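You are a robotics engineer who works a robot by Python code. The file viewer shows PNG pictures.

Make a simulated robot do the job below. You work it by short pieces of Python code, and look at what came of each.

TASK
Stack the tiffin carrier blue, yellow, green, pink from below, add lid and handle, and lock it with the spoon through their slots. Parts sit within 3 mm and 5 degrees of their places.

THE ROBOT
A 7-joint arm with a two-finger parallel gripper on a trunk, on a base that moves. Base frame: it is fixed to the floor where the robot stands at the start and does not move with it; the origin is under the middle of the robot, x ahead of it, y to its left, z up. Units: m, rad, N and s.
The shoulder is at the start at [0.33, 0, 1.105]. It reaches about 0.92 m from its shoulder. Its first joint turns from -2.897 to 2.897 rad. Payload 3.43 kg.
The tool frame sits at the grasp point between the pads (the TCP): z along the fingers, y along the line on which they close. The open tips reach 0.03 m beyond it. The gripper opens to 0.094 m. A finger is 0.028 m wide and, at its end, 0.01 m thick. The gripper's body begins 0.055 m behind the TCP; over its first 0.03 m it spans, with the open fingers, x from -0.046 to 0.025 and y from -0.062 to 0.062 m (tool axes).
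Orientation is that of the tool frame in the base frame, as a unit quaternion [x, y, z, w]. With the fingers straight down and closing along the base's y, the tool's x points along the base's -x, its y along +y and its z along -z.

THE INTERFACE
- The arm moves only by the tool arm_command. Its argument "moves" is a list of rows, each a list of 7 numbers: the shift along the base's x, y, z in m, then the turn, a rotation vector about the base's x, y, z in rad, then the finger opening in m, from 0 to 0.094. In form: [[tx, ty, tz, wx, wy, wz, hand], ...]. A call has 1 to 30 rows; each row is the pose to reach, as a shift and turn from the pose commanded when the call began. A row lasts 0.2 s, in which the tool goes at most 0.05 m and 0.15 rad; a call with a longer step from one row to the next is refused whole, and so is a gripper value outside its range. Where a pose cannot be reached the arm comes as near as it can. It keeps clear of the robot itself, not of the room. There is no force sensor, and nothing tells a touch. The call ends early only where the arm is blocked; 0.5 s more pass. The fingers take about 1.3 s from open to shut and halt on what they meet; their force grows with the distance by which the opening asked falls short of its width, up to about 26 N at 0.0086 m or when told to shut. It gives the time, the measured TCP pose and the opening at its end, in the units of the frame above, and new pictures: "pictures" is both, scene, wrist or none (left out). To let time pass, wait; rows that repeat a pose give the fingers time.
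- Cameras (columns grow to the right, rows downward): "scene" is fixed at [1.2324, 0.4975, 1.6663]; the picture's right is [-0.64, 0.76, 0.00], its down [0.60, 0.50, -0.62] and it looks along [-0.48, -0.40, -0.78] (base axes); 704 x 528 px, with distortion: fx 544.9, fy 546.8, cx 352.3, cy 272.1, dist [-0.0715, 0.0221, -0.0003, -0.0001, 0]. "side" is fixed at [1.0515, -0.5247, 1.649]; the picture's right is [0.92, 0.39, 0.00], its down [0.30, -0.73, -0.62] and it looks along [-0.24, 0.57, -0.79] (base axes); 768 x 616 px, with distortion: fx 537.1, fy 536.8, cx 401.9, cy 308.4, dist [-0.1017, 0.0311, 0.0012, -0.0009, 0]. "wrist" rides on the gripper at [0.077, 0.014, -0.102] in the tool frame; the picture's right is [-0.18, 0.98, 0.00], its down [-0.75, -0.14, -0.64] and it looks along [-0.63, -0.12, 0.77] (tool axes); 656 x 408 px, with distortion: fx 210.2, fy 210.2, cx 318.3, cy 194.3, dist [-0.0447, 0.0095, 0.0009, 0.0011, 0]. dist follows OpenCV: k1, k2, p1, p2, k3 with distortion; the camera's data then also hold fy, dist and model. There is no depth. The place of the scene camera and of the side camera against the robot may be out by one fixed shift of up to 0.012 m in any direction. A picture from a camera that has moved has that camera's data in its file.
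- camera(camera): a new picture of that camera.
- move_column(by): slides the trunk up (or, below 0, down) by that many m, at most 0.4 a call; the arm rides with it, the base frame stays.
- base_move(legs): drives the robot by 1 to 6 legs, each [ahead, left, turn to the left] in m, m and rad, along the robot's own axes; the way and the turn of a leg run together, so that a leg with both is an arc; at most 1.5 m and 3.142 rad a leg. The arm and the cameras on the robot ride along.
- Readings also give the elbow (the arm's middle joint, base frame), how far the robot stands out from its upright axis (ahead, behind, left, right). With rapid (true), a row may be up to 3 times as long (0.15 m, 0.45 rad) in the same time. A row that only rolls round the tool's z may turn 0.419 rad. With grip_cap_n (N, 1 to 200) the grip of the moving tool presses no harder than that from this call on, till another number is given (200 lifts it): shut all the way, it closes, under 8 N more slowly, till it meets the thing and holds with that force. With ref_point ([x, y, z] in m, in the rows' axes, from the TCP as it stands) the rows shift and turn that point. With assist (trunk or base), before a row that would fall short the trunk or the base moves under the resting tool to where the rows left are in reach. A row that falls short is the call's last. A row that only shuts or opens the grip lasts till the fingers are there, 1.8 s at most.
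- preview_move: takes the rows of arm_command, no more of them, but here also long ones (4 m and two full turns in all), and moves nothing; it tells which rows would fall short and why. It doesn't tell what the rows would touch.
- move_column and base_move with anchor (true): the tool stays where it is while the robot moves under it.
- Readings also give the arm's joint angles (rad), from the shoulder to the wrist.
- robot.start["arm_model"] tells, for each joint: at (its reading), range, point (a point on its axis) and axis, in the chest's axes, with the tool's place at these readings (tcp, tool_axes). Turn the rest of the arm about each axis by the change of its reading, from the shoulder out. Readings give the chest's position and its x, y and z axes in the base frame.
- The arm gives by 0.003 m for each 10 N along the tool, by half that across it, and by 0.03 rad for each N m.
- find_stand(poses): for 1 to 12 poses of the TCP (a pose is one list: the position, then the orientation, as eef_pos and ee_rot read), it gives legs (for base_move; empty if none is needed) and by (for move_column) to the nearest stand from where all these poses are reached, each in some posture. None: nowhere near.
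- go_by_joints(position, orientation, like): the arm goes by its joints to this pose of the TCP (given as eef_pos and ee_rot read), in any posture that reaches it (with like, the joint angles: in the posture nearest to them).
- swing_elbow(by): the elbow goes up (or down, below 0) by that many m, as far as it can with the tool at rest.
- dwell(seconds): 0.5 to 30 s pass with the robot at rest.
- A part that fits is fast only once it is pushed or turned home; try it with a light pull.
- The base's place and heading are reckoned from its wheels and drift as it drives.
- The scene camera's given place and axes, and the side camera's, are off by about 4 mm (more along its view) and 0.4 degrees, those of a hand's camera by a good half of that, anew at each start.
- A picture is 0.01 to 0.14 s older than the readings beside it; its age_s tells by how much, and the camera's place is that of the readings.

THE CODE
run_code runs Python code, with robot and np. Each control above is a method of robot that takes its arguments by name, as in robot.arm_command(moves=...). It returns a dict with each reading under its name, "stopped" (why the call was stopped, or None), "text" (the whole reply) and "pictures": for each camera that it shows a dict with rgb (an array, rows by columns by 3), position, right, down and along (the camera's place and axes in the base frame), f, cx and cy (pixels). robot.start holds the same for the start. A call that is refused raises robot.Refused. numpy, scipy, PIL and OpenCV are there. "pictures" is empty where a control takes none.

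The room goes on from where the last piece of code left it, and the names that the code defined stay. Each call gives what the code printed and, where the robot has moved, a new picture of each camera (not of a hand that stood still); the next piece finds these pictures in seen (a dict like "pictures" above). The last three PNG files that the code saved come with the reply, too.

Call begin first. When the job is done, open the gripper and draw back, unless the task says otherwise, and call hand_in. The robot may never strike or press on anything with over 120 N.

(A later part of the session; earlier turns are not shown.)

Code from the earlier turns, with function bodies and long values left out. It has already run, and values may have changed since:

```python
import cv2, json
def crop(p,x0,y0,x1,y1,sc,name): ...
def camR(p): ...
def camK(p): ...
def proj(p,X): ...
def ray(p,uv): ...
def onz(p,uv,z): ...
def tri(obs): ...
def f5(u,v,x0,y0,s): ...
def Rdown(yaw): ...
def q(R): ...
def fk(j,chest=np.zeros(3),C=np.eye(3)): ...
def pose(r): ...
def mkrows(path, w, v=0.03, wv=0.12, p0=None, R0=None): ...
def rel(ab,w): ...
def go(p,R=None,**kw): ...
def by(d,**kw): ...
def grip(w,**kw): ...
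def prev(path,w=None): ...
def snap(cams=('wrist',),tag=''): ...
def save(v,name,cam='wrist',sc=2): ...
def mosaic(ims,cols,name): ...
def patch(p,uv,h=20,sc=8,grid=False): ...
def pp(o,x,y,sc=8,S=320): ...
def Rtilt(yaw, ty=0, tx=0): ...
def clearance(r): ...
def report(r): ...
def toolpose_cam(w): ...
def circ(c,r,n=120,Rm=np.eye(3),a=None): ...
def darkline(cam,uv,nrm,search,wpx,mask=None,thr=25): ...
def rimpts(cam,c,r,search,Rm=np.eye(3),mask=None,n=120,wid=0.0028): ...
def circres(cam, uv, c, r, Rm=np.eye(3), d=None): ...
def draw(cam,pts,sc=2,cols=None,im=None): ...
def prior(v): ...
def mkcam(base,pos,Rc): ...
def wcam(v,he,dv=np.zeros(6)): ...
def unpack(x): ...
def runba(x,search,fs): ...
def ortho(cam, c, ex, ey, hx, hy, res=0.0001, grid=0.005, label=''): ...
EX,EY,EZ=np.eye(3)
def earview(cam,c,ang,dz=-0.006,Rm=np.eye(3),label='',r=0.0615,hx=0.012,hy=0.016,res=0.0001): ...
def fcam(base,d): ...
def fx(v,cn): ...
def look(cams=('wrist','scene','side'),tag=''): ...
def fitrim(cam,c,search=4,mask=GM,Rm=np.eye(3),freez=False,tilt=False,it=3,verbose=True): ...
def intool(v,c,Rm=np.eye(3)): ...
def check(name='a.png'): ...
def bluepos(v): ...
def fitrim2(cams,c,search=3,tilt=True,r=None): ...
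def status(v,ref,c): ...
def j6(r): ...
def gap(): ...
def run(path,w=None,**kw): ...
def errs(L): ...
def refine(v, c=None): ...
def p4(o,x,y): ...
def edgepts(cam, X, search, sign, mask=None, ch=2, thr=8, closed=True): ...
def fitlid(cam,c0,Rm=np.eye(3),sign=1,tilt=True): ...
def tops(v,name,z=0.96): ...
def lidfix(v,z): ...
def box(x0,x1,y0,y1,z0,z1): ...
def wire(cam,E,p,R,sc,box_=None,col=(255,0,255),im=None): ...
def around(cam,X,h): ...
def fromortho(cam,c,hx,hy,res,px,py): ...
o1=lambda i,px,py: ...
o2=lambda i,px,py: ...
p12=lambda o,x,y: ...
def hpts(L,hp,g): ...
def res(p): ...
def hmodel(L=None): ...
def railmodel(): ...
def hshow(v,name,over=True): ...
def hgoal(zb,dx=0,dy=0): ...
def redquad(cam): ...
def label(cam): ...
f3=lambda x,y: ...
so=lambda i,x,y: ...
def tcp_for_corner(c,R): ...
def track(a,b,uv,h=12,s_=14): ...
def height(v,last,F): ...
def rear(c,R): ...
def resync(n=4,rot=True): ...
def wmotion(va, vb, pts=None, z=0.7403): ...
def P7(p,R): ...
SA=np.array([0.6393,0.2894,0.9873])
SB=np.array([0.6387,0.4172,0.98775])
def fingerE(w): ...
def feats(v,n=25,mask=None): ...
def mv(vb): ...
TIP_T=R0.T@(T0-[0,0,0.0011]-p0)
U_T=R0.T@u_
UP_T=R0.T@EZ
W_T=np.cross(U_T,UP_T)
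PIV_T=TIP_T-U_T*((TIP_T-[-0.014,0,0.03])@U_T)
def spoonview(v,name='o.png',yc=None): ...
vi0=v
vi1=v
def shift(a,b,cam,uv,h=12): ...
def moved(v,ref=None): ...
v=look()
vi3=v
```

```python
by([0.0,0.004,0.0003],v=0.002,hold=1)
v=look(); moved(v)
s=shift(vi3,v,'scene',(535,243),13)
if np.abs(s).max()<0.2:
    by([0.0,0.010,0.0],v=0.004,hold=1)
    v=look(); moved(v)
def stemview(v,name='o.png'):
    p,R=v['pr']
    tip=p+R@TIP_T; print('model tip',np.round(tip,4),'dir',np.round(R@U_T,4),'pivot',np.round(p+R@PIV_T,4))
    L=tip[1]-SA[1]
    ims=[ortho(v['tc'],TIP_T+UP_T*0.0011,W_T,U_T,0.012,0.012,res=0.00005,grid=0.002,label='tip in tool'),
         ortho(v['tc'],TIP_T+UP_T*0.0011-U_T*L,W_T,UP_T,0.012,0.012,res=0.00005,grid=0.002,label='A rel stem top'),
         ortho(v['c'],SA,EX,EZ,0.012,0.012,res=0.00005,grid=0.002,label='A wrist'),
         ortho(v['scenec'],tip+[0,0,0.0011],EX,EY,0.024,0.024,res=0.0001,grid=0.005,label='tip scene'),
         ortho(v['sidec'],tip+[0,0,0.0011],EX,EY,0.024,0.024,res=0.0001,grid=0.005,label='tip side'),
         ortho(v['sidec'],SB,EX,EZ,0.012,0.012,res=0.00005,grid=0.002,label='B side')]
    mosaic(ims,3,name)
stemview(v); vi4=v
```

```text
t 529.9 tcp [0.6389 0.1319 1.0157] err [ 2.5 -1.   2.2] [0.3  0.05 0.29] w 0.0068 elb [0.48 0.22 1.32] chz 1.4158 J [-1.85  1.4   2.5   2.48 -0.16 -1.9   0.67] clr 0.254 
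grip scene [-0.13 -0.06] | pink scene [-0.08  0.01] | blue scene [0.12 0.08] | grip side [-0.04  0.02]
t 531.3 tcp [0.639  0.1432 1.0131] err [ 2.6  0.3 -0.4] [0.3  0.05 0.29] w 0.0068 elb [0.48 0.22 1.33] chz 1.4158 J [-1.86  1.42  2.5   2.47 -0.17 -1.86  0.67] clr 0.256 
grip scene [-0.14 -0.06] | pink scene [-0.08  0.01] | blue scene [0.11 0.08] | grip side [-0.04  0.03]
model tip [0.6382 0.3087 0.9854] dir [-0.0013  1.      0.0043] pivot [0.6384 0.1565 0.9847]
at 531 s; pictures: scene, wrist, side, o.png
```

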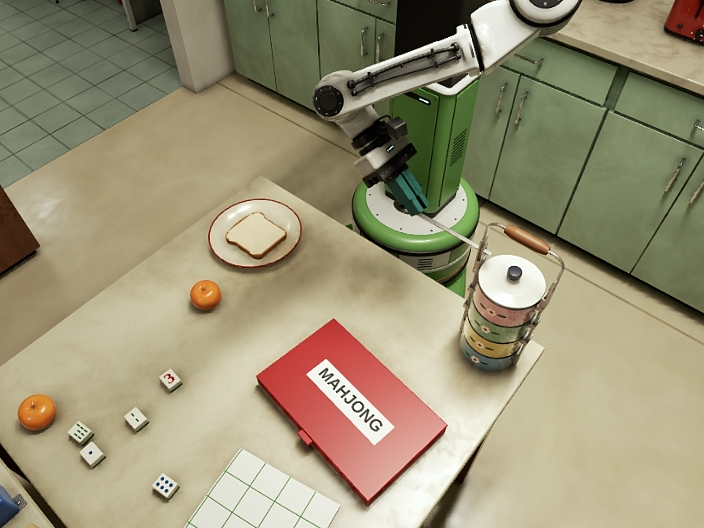

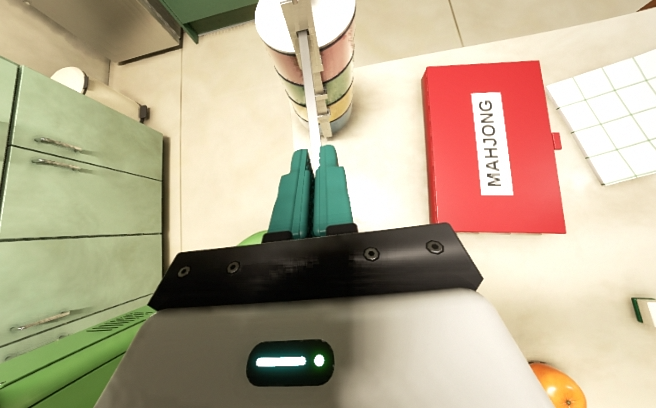

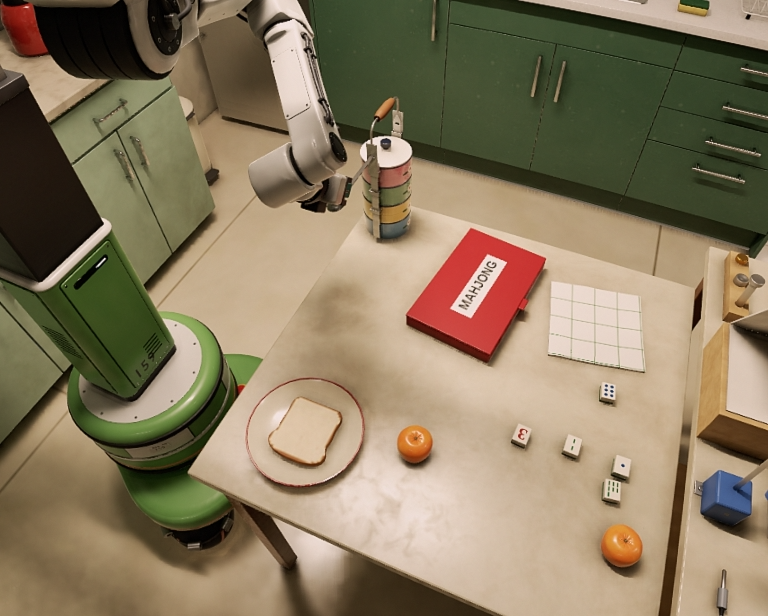

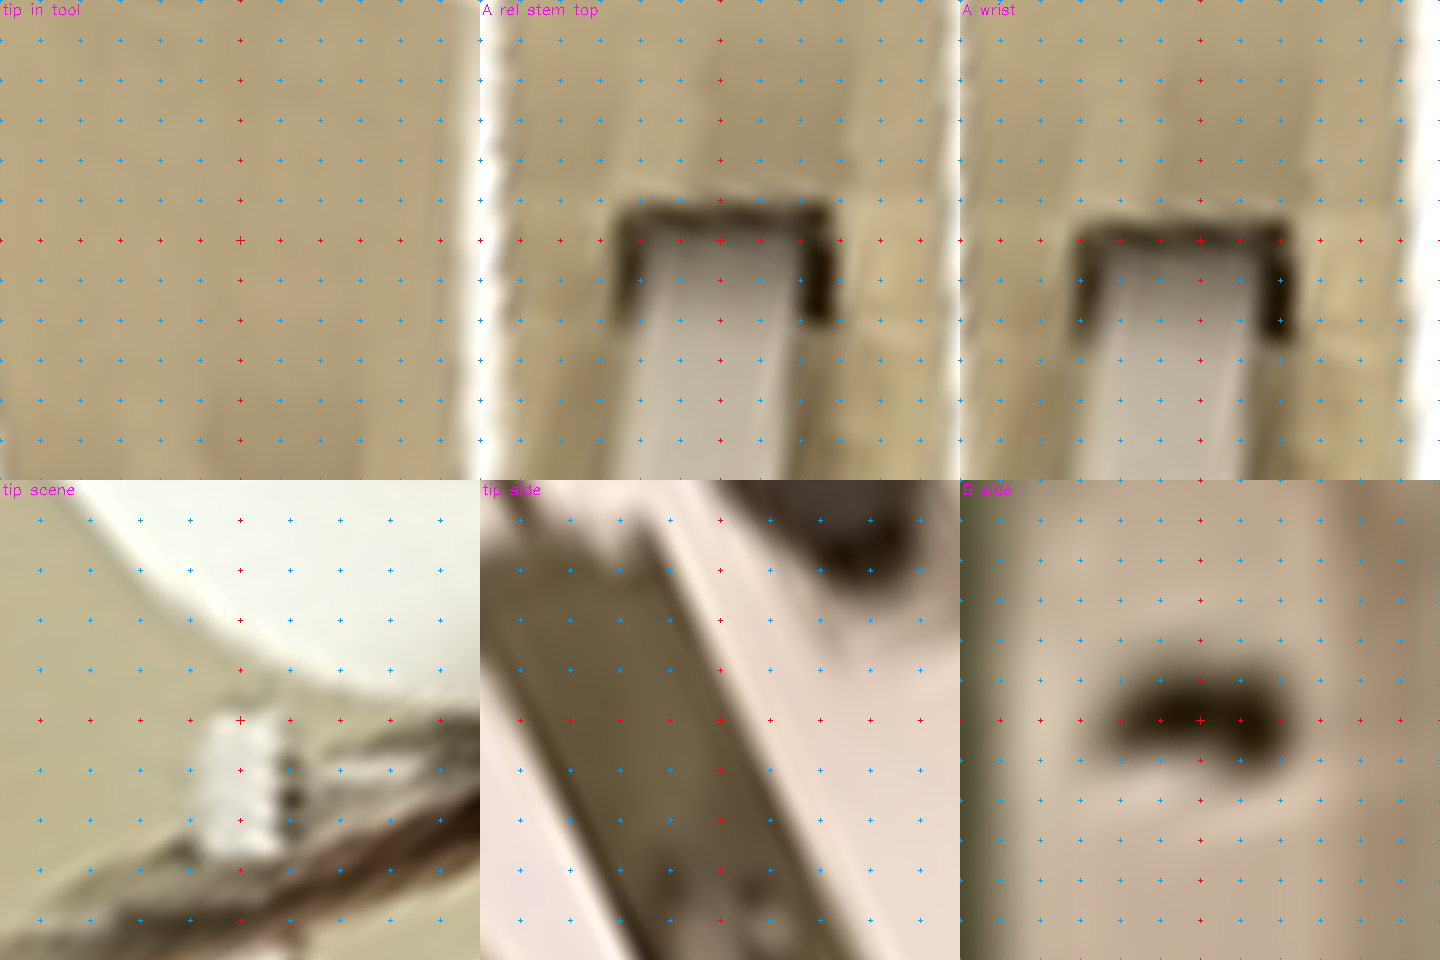

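```python
by([0.0,0.030,0.0004],v=0.007,hold=1)
v=look(); moved(v); stemview(v,'o1.png'); vi5=v
```

```text
t 533.0 tcp [0.6388 0.173  1.0155] err [2.4 0.1 1.6] [0.3  0.05 0.29] w 0.0068 elb [0.47 0.23 1.36] chz 1.4158 J [-1.88  1.49  2.48  2.42 -0.2  -1.75  0.69] clr 0.255 
grip scene [-0.14 -0.06] | pink scene [-0.08  0.02] | blue scene [0.11 0.09] | grip side [-0.03  0.03]
model tip [0.6379 0.3386 0.9863] dir [-0.002   1.      0.0036] pivot [0.6382 0.1864 0.9858]
at 533 s; pictures: scene, wrist, side, o1.png
```

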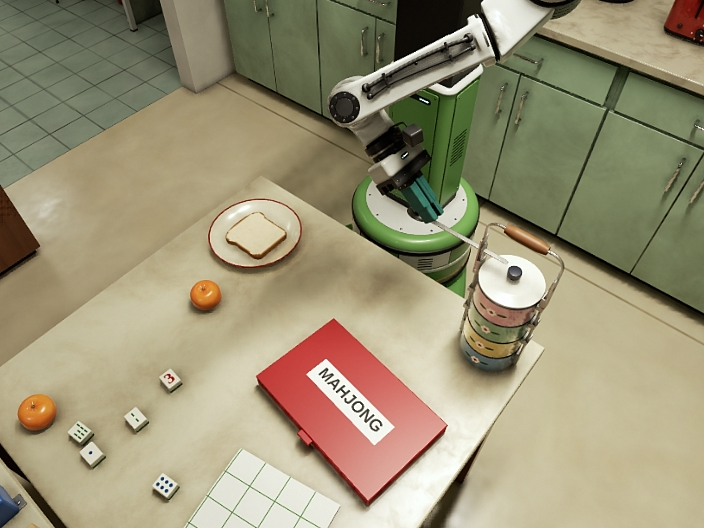

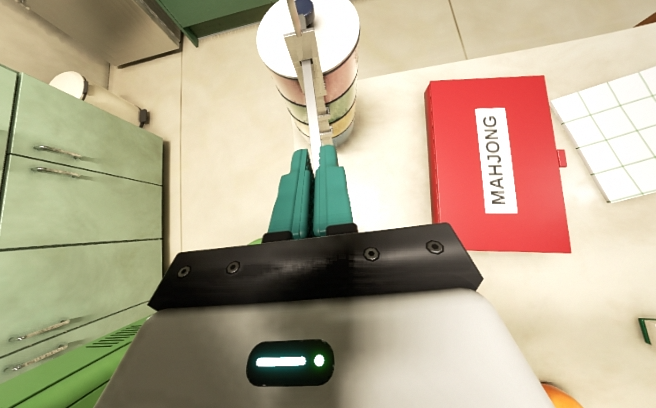

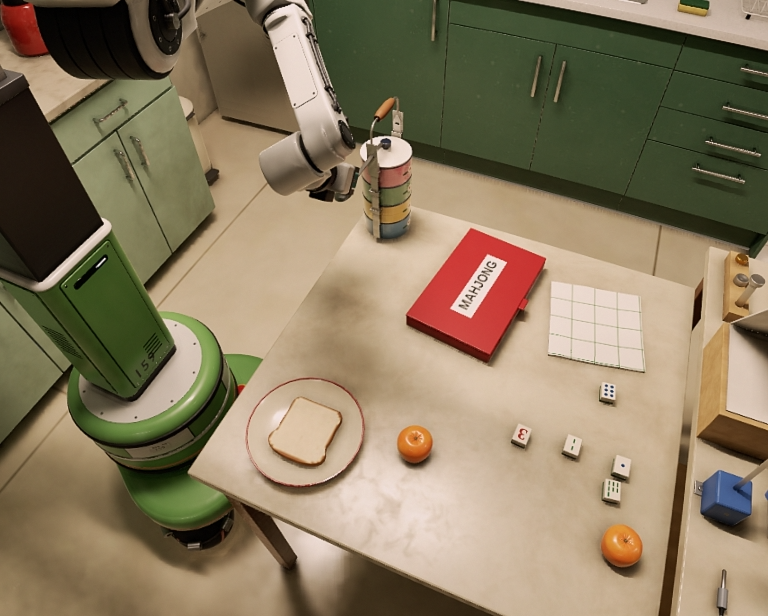

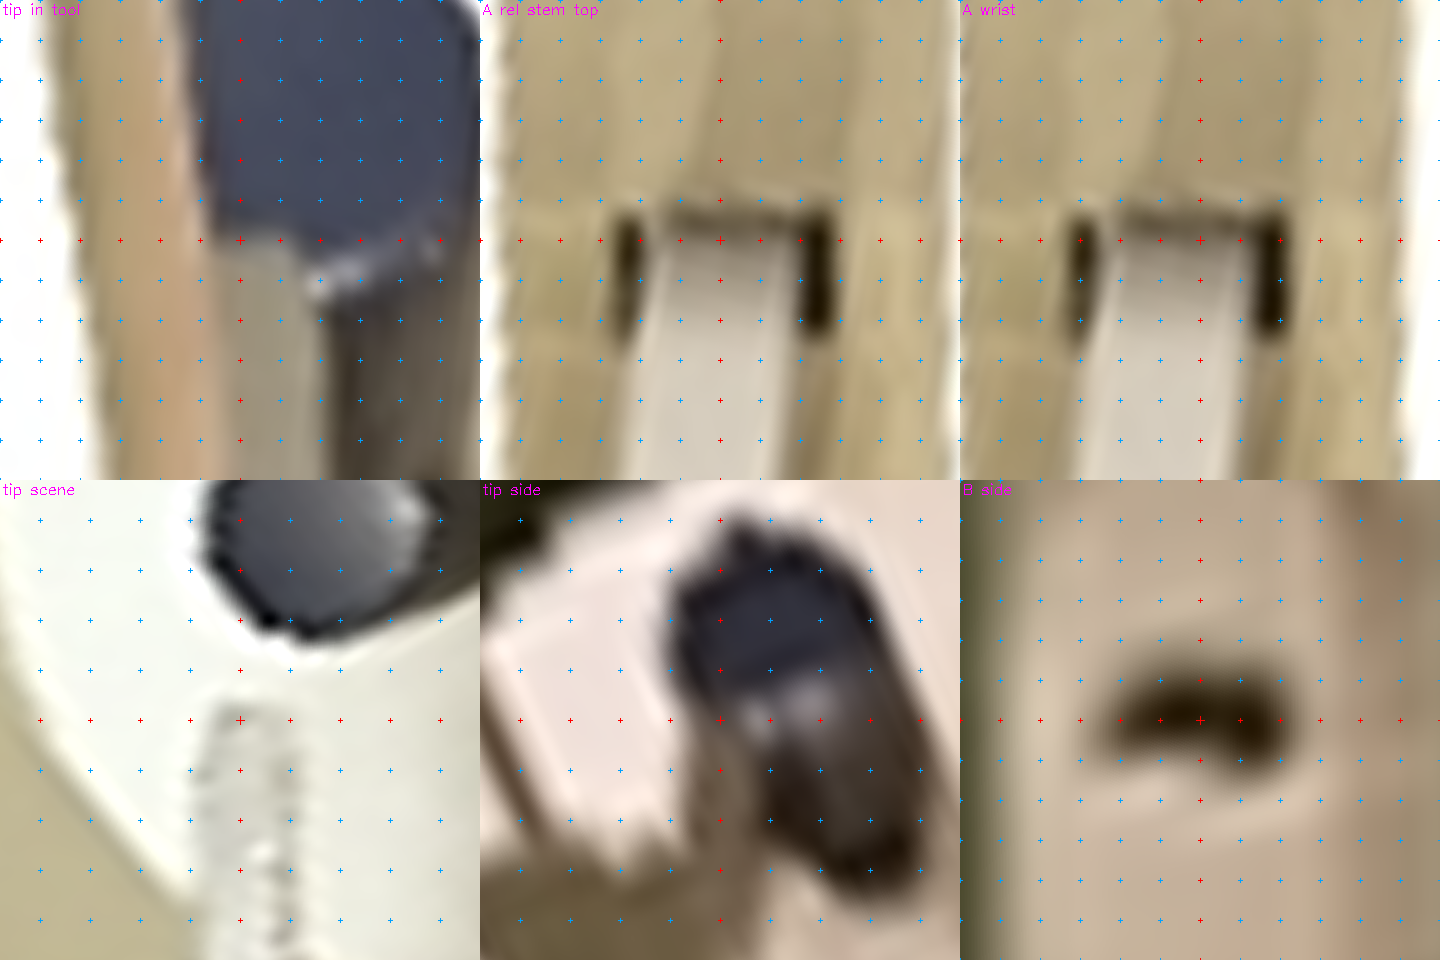

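```python
by([0.0,0.040,0.0],v=0.007,hold=1)
v=look(); moved(v); stemview(v,'o1.png'); vi6=v
```

```text
t 534.9 tcp [0.6383 0.2115 1.0166] err [ 1.9 -1.4  2.7] [0.3  0.05 0.29] w 0.0068 elb [0.45 0.22 1.37] chz 1.417 J [-1.96  1.52  2.42  2.35 -0.2  -1.61  0.78] clr 0.242 
grip scene [-0.16 -0.07] | pink scene [-0.07  0.01] | blue scene [0.09 0.07] | grip side [-0.04  0.01]
model tip [0.6379 0.378  0.9869] dir [-0.0015  1.      0.0036] pivot [0.6382 0.2257 0.9863]
at 535 s; pictures: scene, wrist, side, o1.png
```

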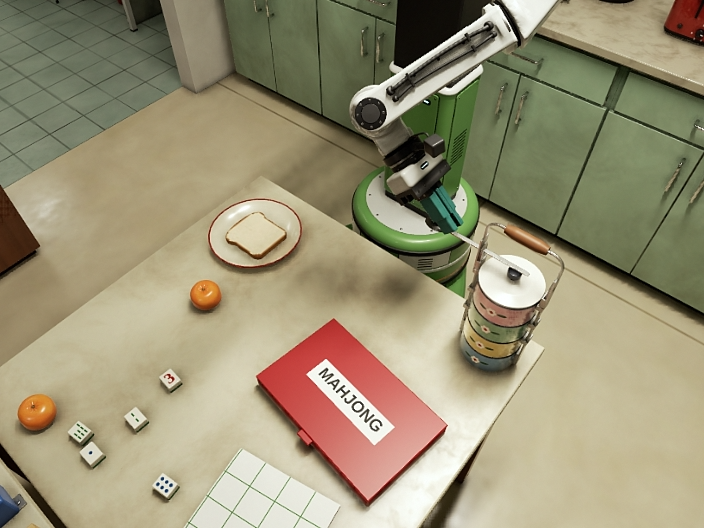

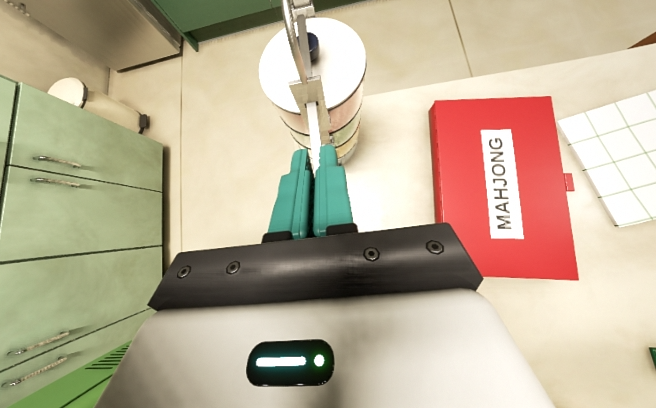

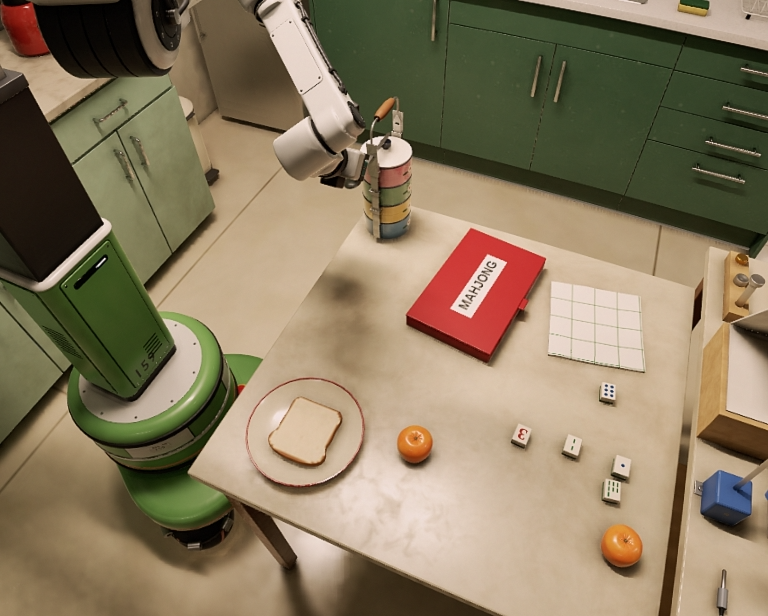

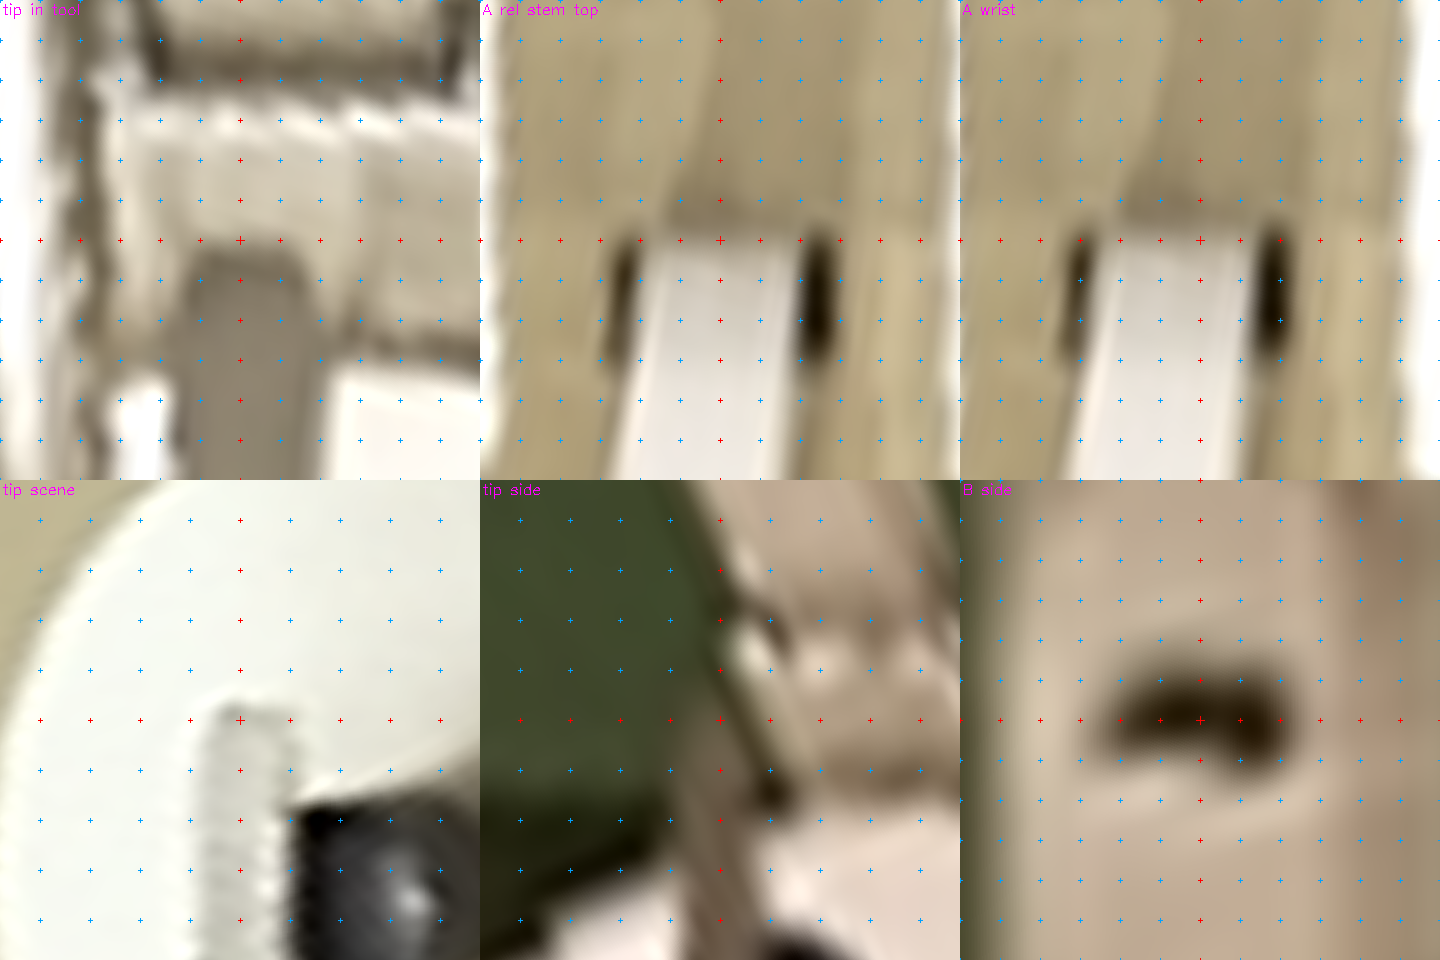

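```python
by([0.0,0.028,-0.0004],v=0.005,hold=1)
v=look(); moved(v); stemview(v,'o1.png'); vi7=v
```

```text
t 536.9 tcp [0.6385 0.242  1.0147] err [2.1 1.1 1.2] [0.3  0.05 0.29] w 0.0068 elb [0.42 0.22 1.38] chz 1.4143 J [-2.02  1.54  2.37  2.3  -0.22 -1.52  0.87] clr 0.225 
grip scene [-0.12 -0.02] | pink scene [-0.05  0.03] | blue scene [0.11 0.08] | grip side [-0.02  0.02]
model tip [0.6381 0.4069 0.9862] dir [-0.002   1.      0.0047] pivot [0.6384 0.2546 0.9855]
at 537 s; pictures: scene, wrist, side, o1.png
```

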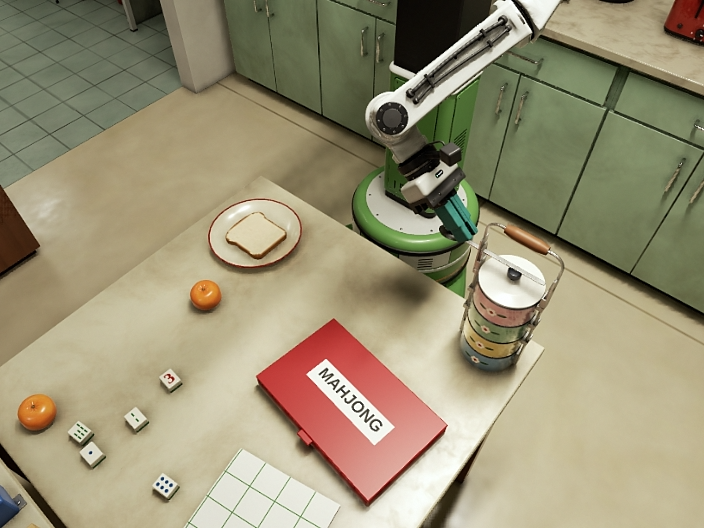

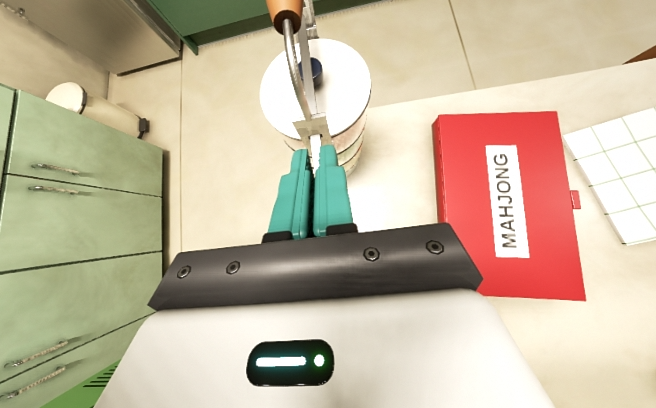

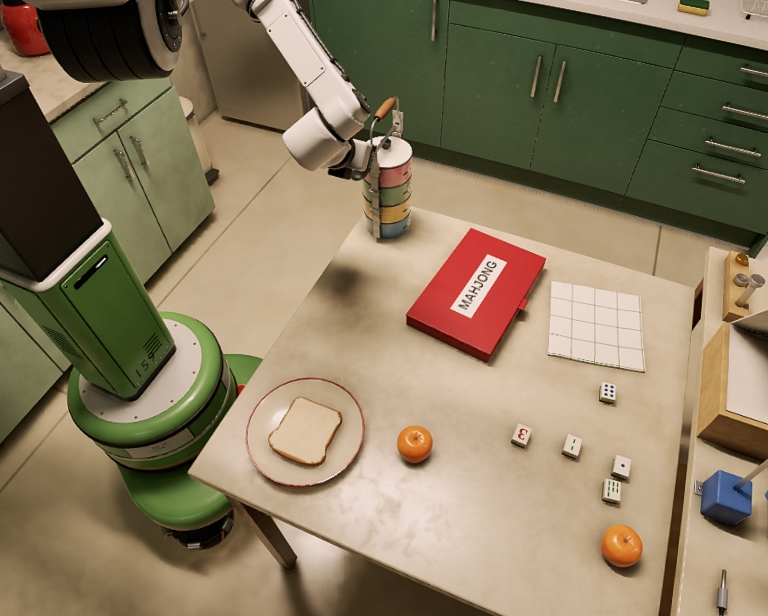

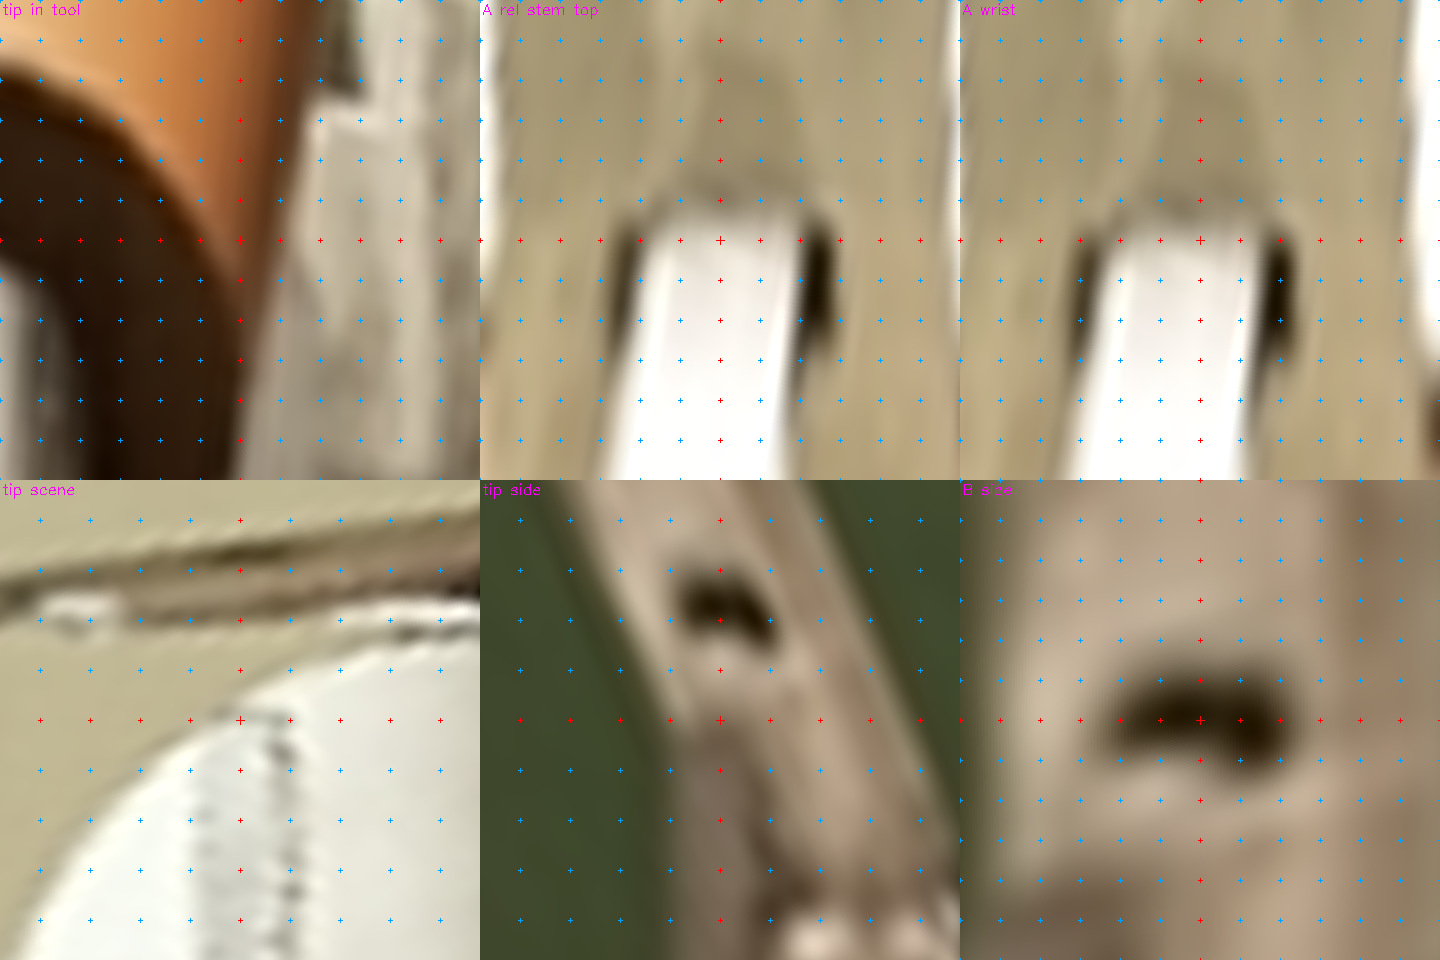

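```python
by([0.0,0.0075,0.0],v=0.003,hold=1)
v=look(); moved(v); stemview(v,'o1.png'); vi8=v
```

```text
t 538.5 tcp [0.6395 0.2498 1.0153] err [3.1 1.4 1.8] [0.3  0.05 0.29] w 0.0068 elb [0.43 0.22 1.38] chz 1.4142 J [-2.02  1.55  2.37  2.28 -0.22 -1.5   0.88] clr 0.219 
grip scene [-0.1  -0.03] | pink scene [-0.07  0.02] | blue scene [0.12 0.09] | grip side [-0.01  0.02]
model tip [0.638  0.4147 0.9863] dir [-0.0022  1.      0.0046] pivot [0.6383 0.2624 0.9856]
at 539 s; pictures: scene, wrist, side, o1.png
```

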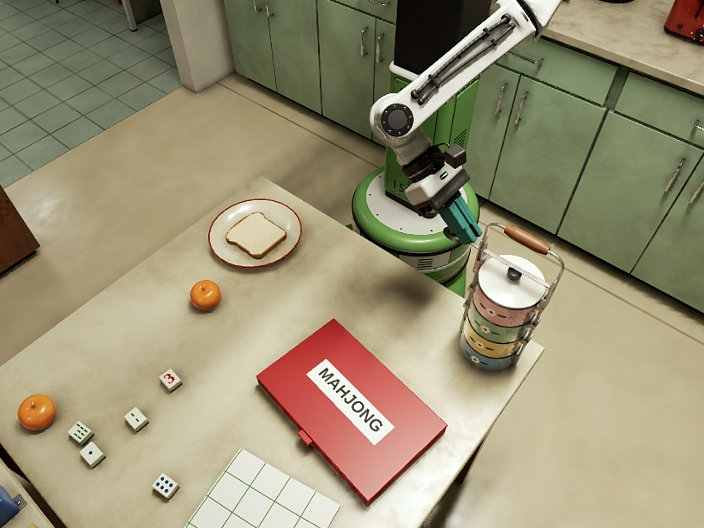

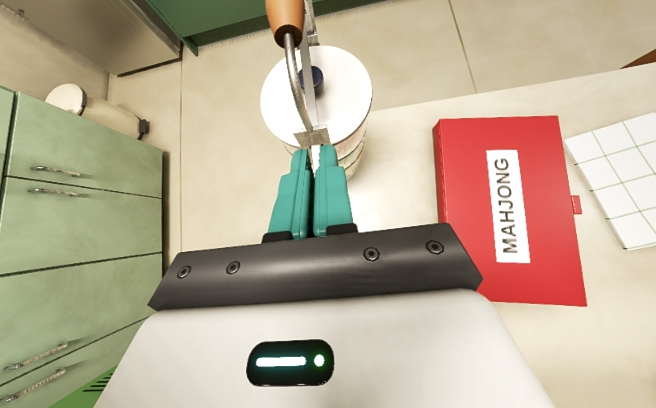

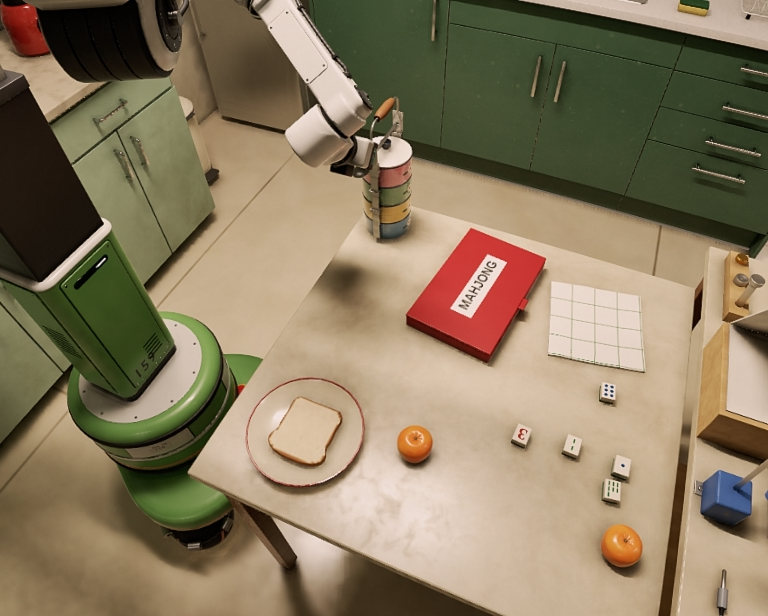

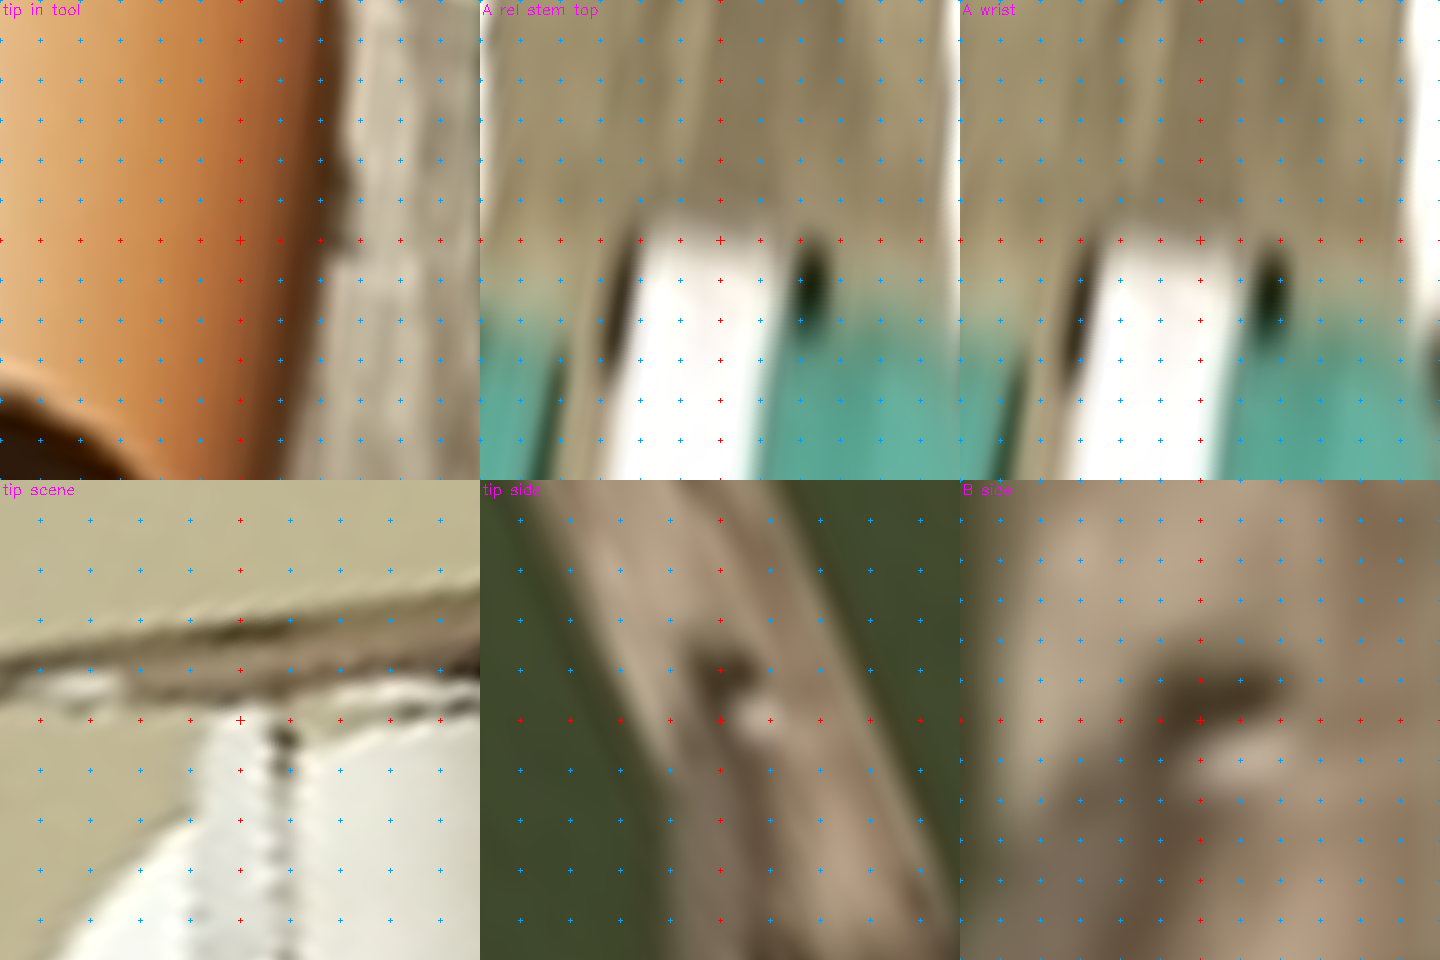

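```python
by([0.0,0.0035,0.0],v=0.0015,hold=1)
v=look(); moved(v); moved(v,vi8); vi9=v
def endview(v,name='o.png'):
    p,R=v['pr']
    tip=p+R@TIP_T; print('model tip',np.round(tip,4),'lead corner',np.round(p+R@[0.014,0,0.03],4))
    ims=[cv2.resize(np.ascontiguousarray(v['wrist']['rgb'][110:170,282:342]),None,fx=10,fy=10,interpolation=cv2.INTER_CUBIC),
         ortho(v['scenec'],[0.6387,0.28,0.988],EY,-EX,0.03,0.03,res=0.0001,grid=0.005,label='A scene'),
         ortho(v['scenec'],[0.6387,0.42,0.988],EY,-EX,0.03,0.03,res=0.0001,grid=0.005,label='B scene'),
         ortho(v['sidec'],SB,EX,EZ,0.03,0.03,res=0.0001,grid=0.005,label='B side')]
    mosaic(ims,2,name)
endview(v)
```

```text
t 539.9 tcp [0.6382 0.2528 1.0141] err [1.8 0.9 0.6] [0.3  0.05 0.29] w 0.0068 elb [0.42 0.22 1.38] chz 1.4142 J [-2.02  1.55  2.37  2.27 -0.23 -1.49  0.88] clr 0.217 
grip scene [-0.11 -0.01] | pink scene [-0.06  0.03] | blue scene [0.08 0.09] | grip side [-0.    0.02]
grip scene [-0.12 -0.04] | pink scene [-0.04  0.02] | blue scene [0.09 0.07] | grip side [-0.01  0.02]
model tip [0.638  0.4178 0.9857] lead corner [0.6383 0.2841 1.0048]
at 540 s; pictures: scene, wrist, side, o.png
```

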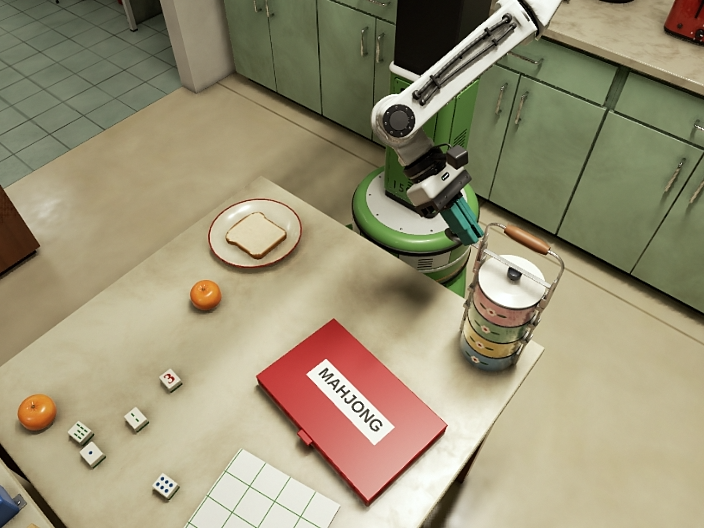

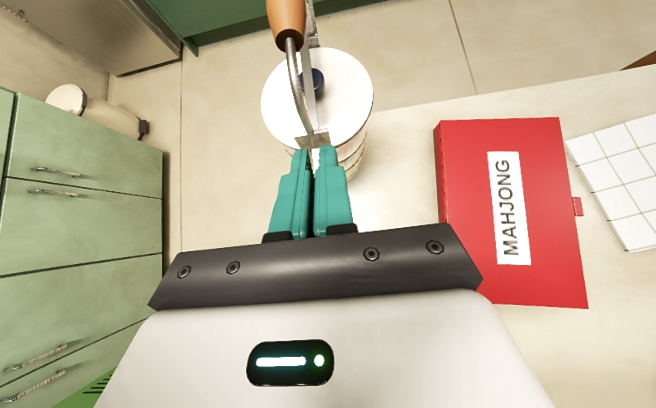

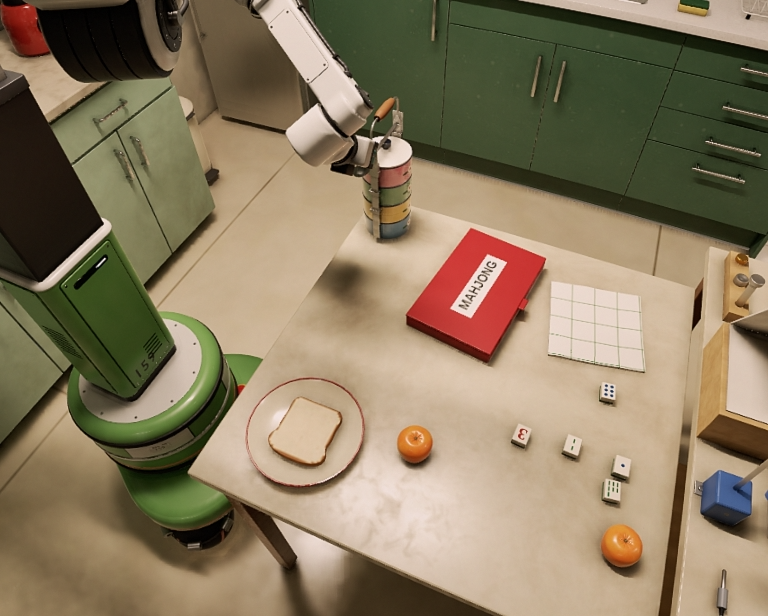

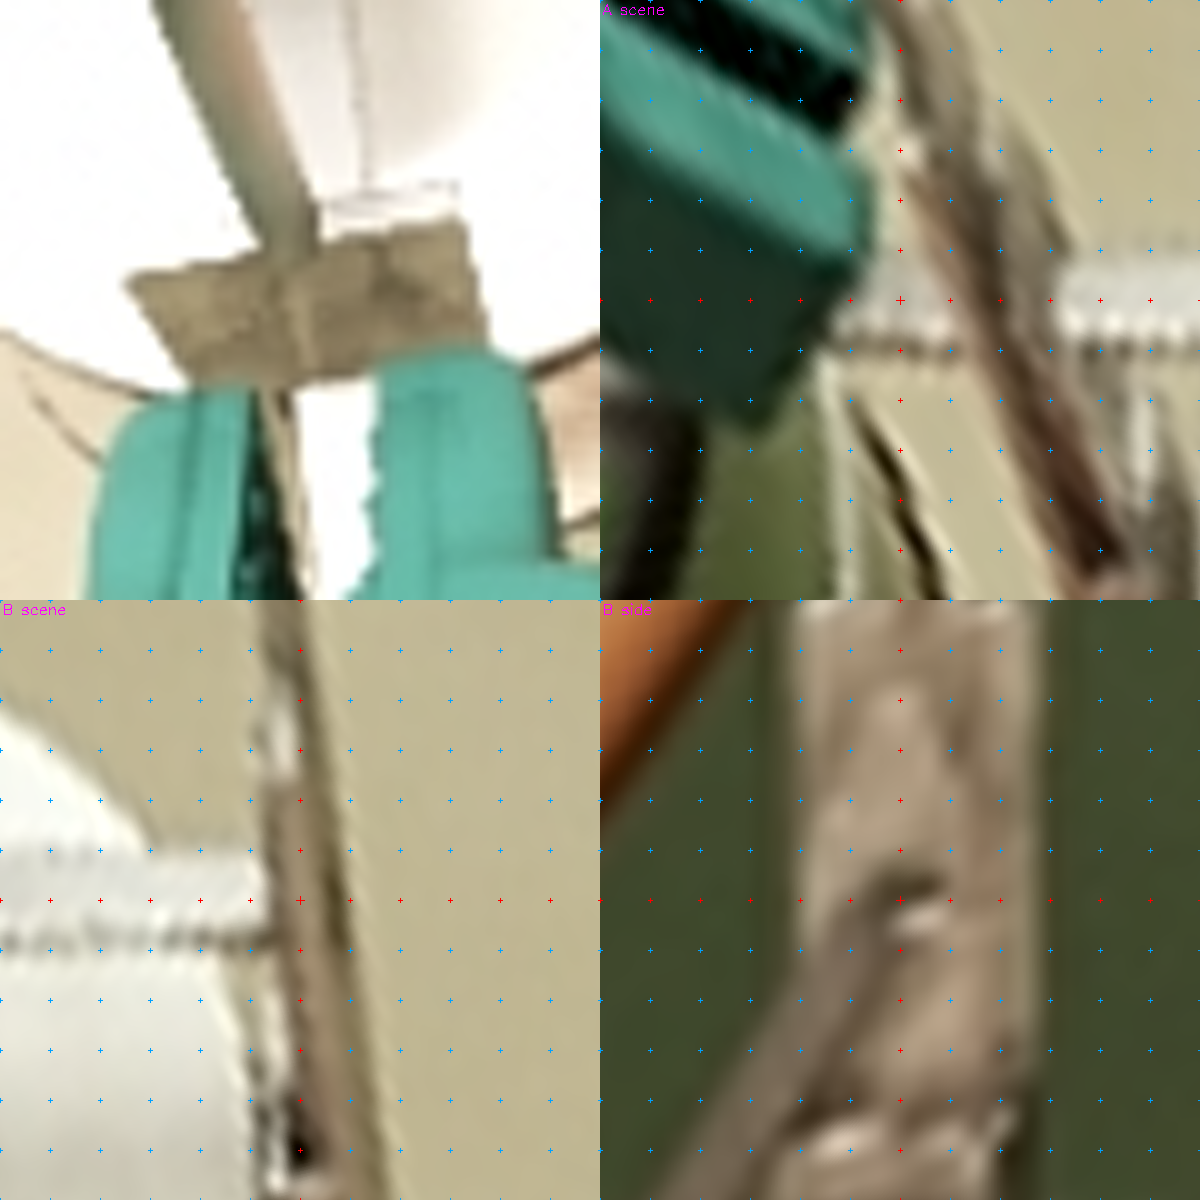

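```python
for k in range(2):
    by([0.0,0.002,0.0],v=0.001,hold=1)
    v=look(); moved(v,vi8); p,R=v['pr']; print('lead',p+R@[0.014,0,0.03],'tip',p+R@TIP_T)
    if np.abs(shift(vi8,v,'scene',(535,243),13)).max()>0.25: break
endview(v); vi10=v
```

```text
t 541.2 tcp [0.6381 0.2543 1.014 ] err [1.7 0.4 0.5] [0.3  0.05 0.29] w 0.0068 elb [0.42 0.22 1.38] chz 1.4143 J [-2.02  1.56  2.36  2.27 -0.23 -1.48  0.88] clr 0.215 
grip scene [-0.13 -0.05] | pink scene [-0.08  0.03] | blue scene [0.1  0.08] | grip side [-0.03  0.03]
lead [0.6384 0.2857 1.0047] tip [0.6379 0.4194 0.9855]
t 542.5 tcp [0.6401 0.256  1.016 ] err [3.7 0.1 2.5] [0.3  0.05 0.29] w 0.0068 elb [0.43 0.21 1.38] chz 1.4143 J [-2.02  1.56  2.36  2.26 -0.23 -1.48  0.88] clr 0.214 
grip scene [-0.13 -0.05] | pink scene [-0.08  0.02] | blue scene [0.12 0.07] | grip side [-0.03  0.02]
lead [0.6392 0.2876 1.0058] tip [0.6389 0.4213 0.9866]
model tip [0.6389 0.4213 0.9866] lead corner [0.6392 0.2876 1.0058]
at 543 s; pictures: scene, wrist, side, o.png
```

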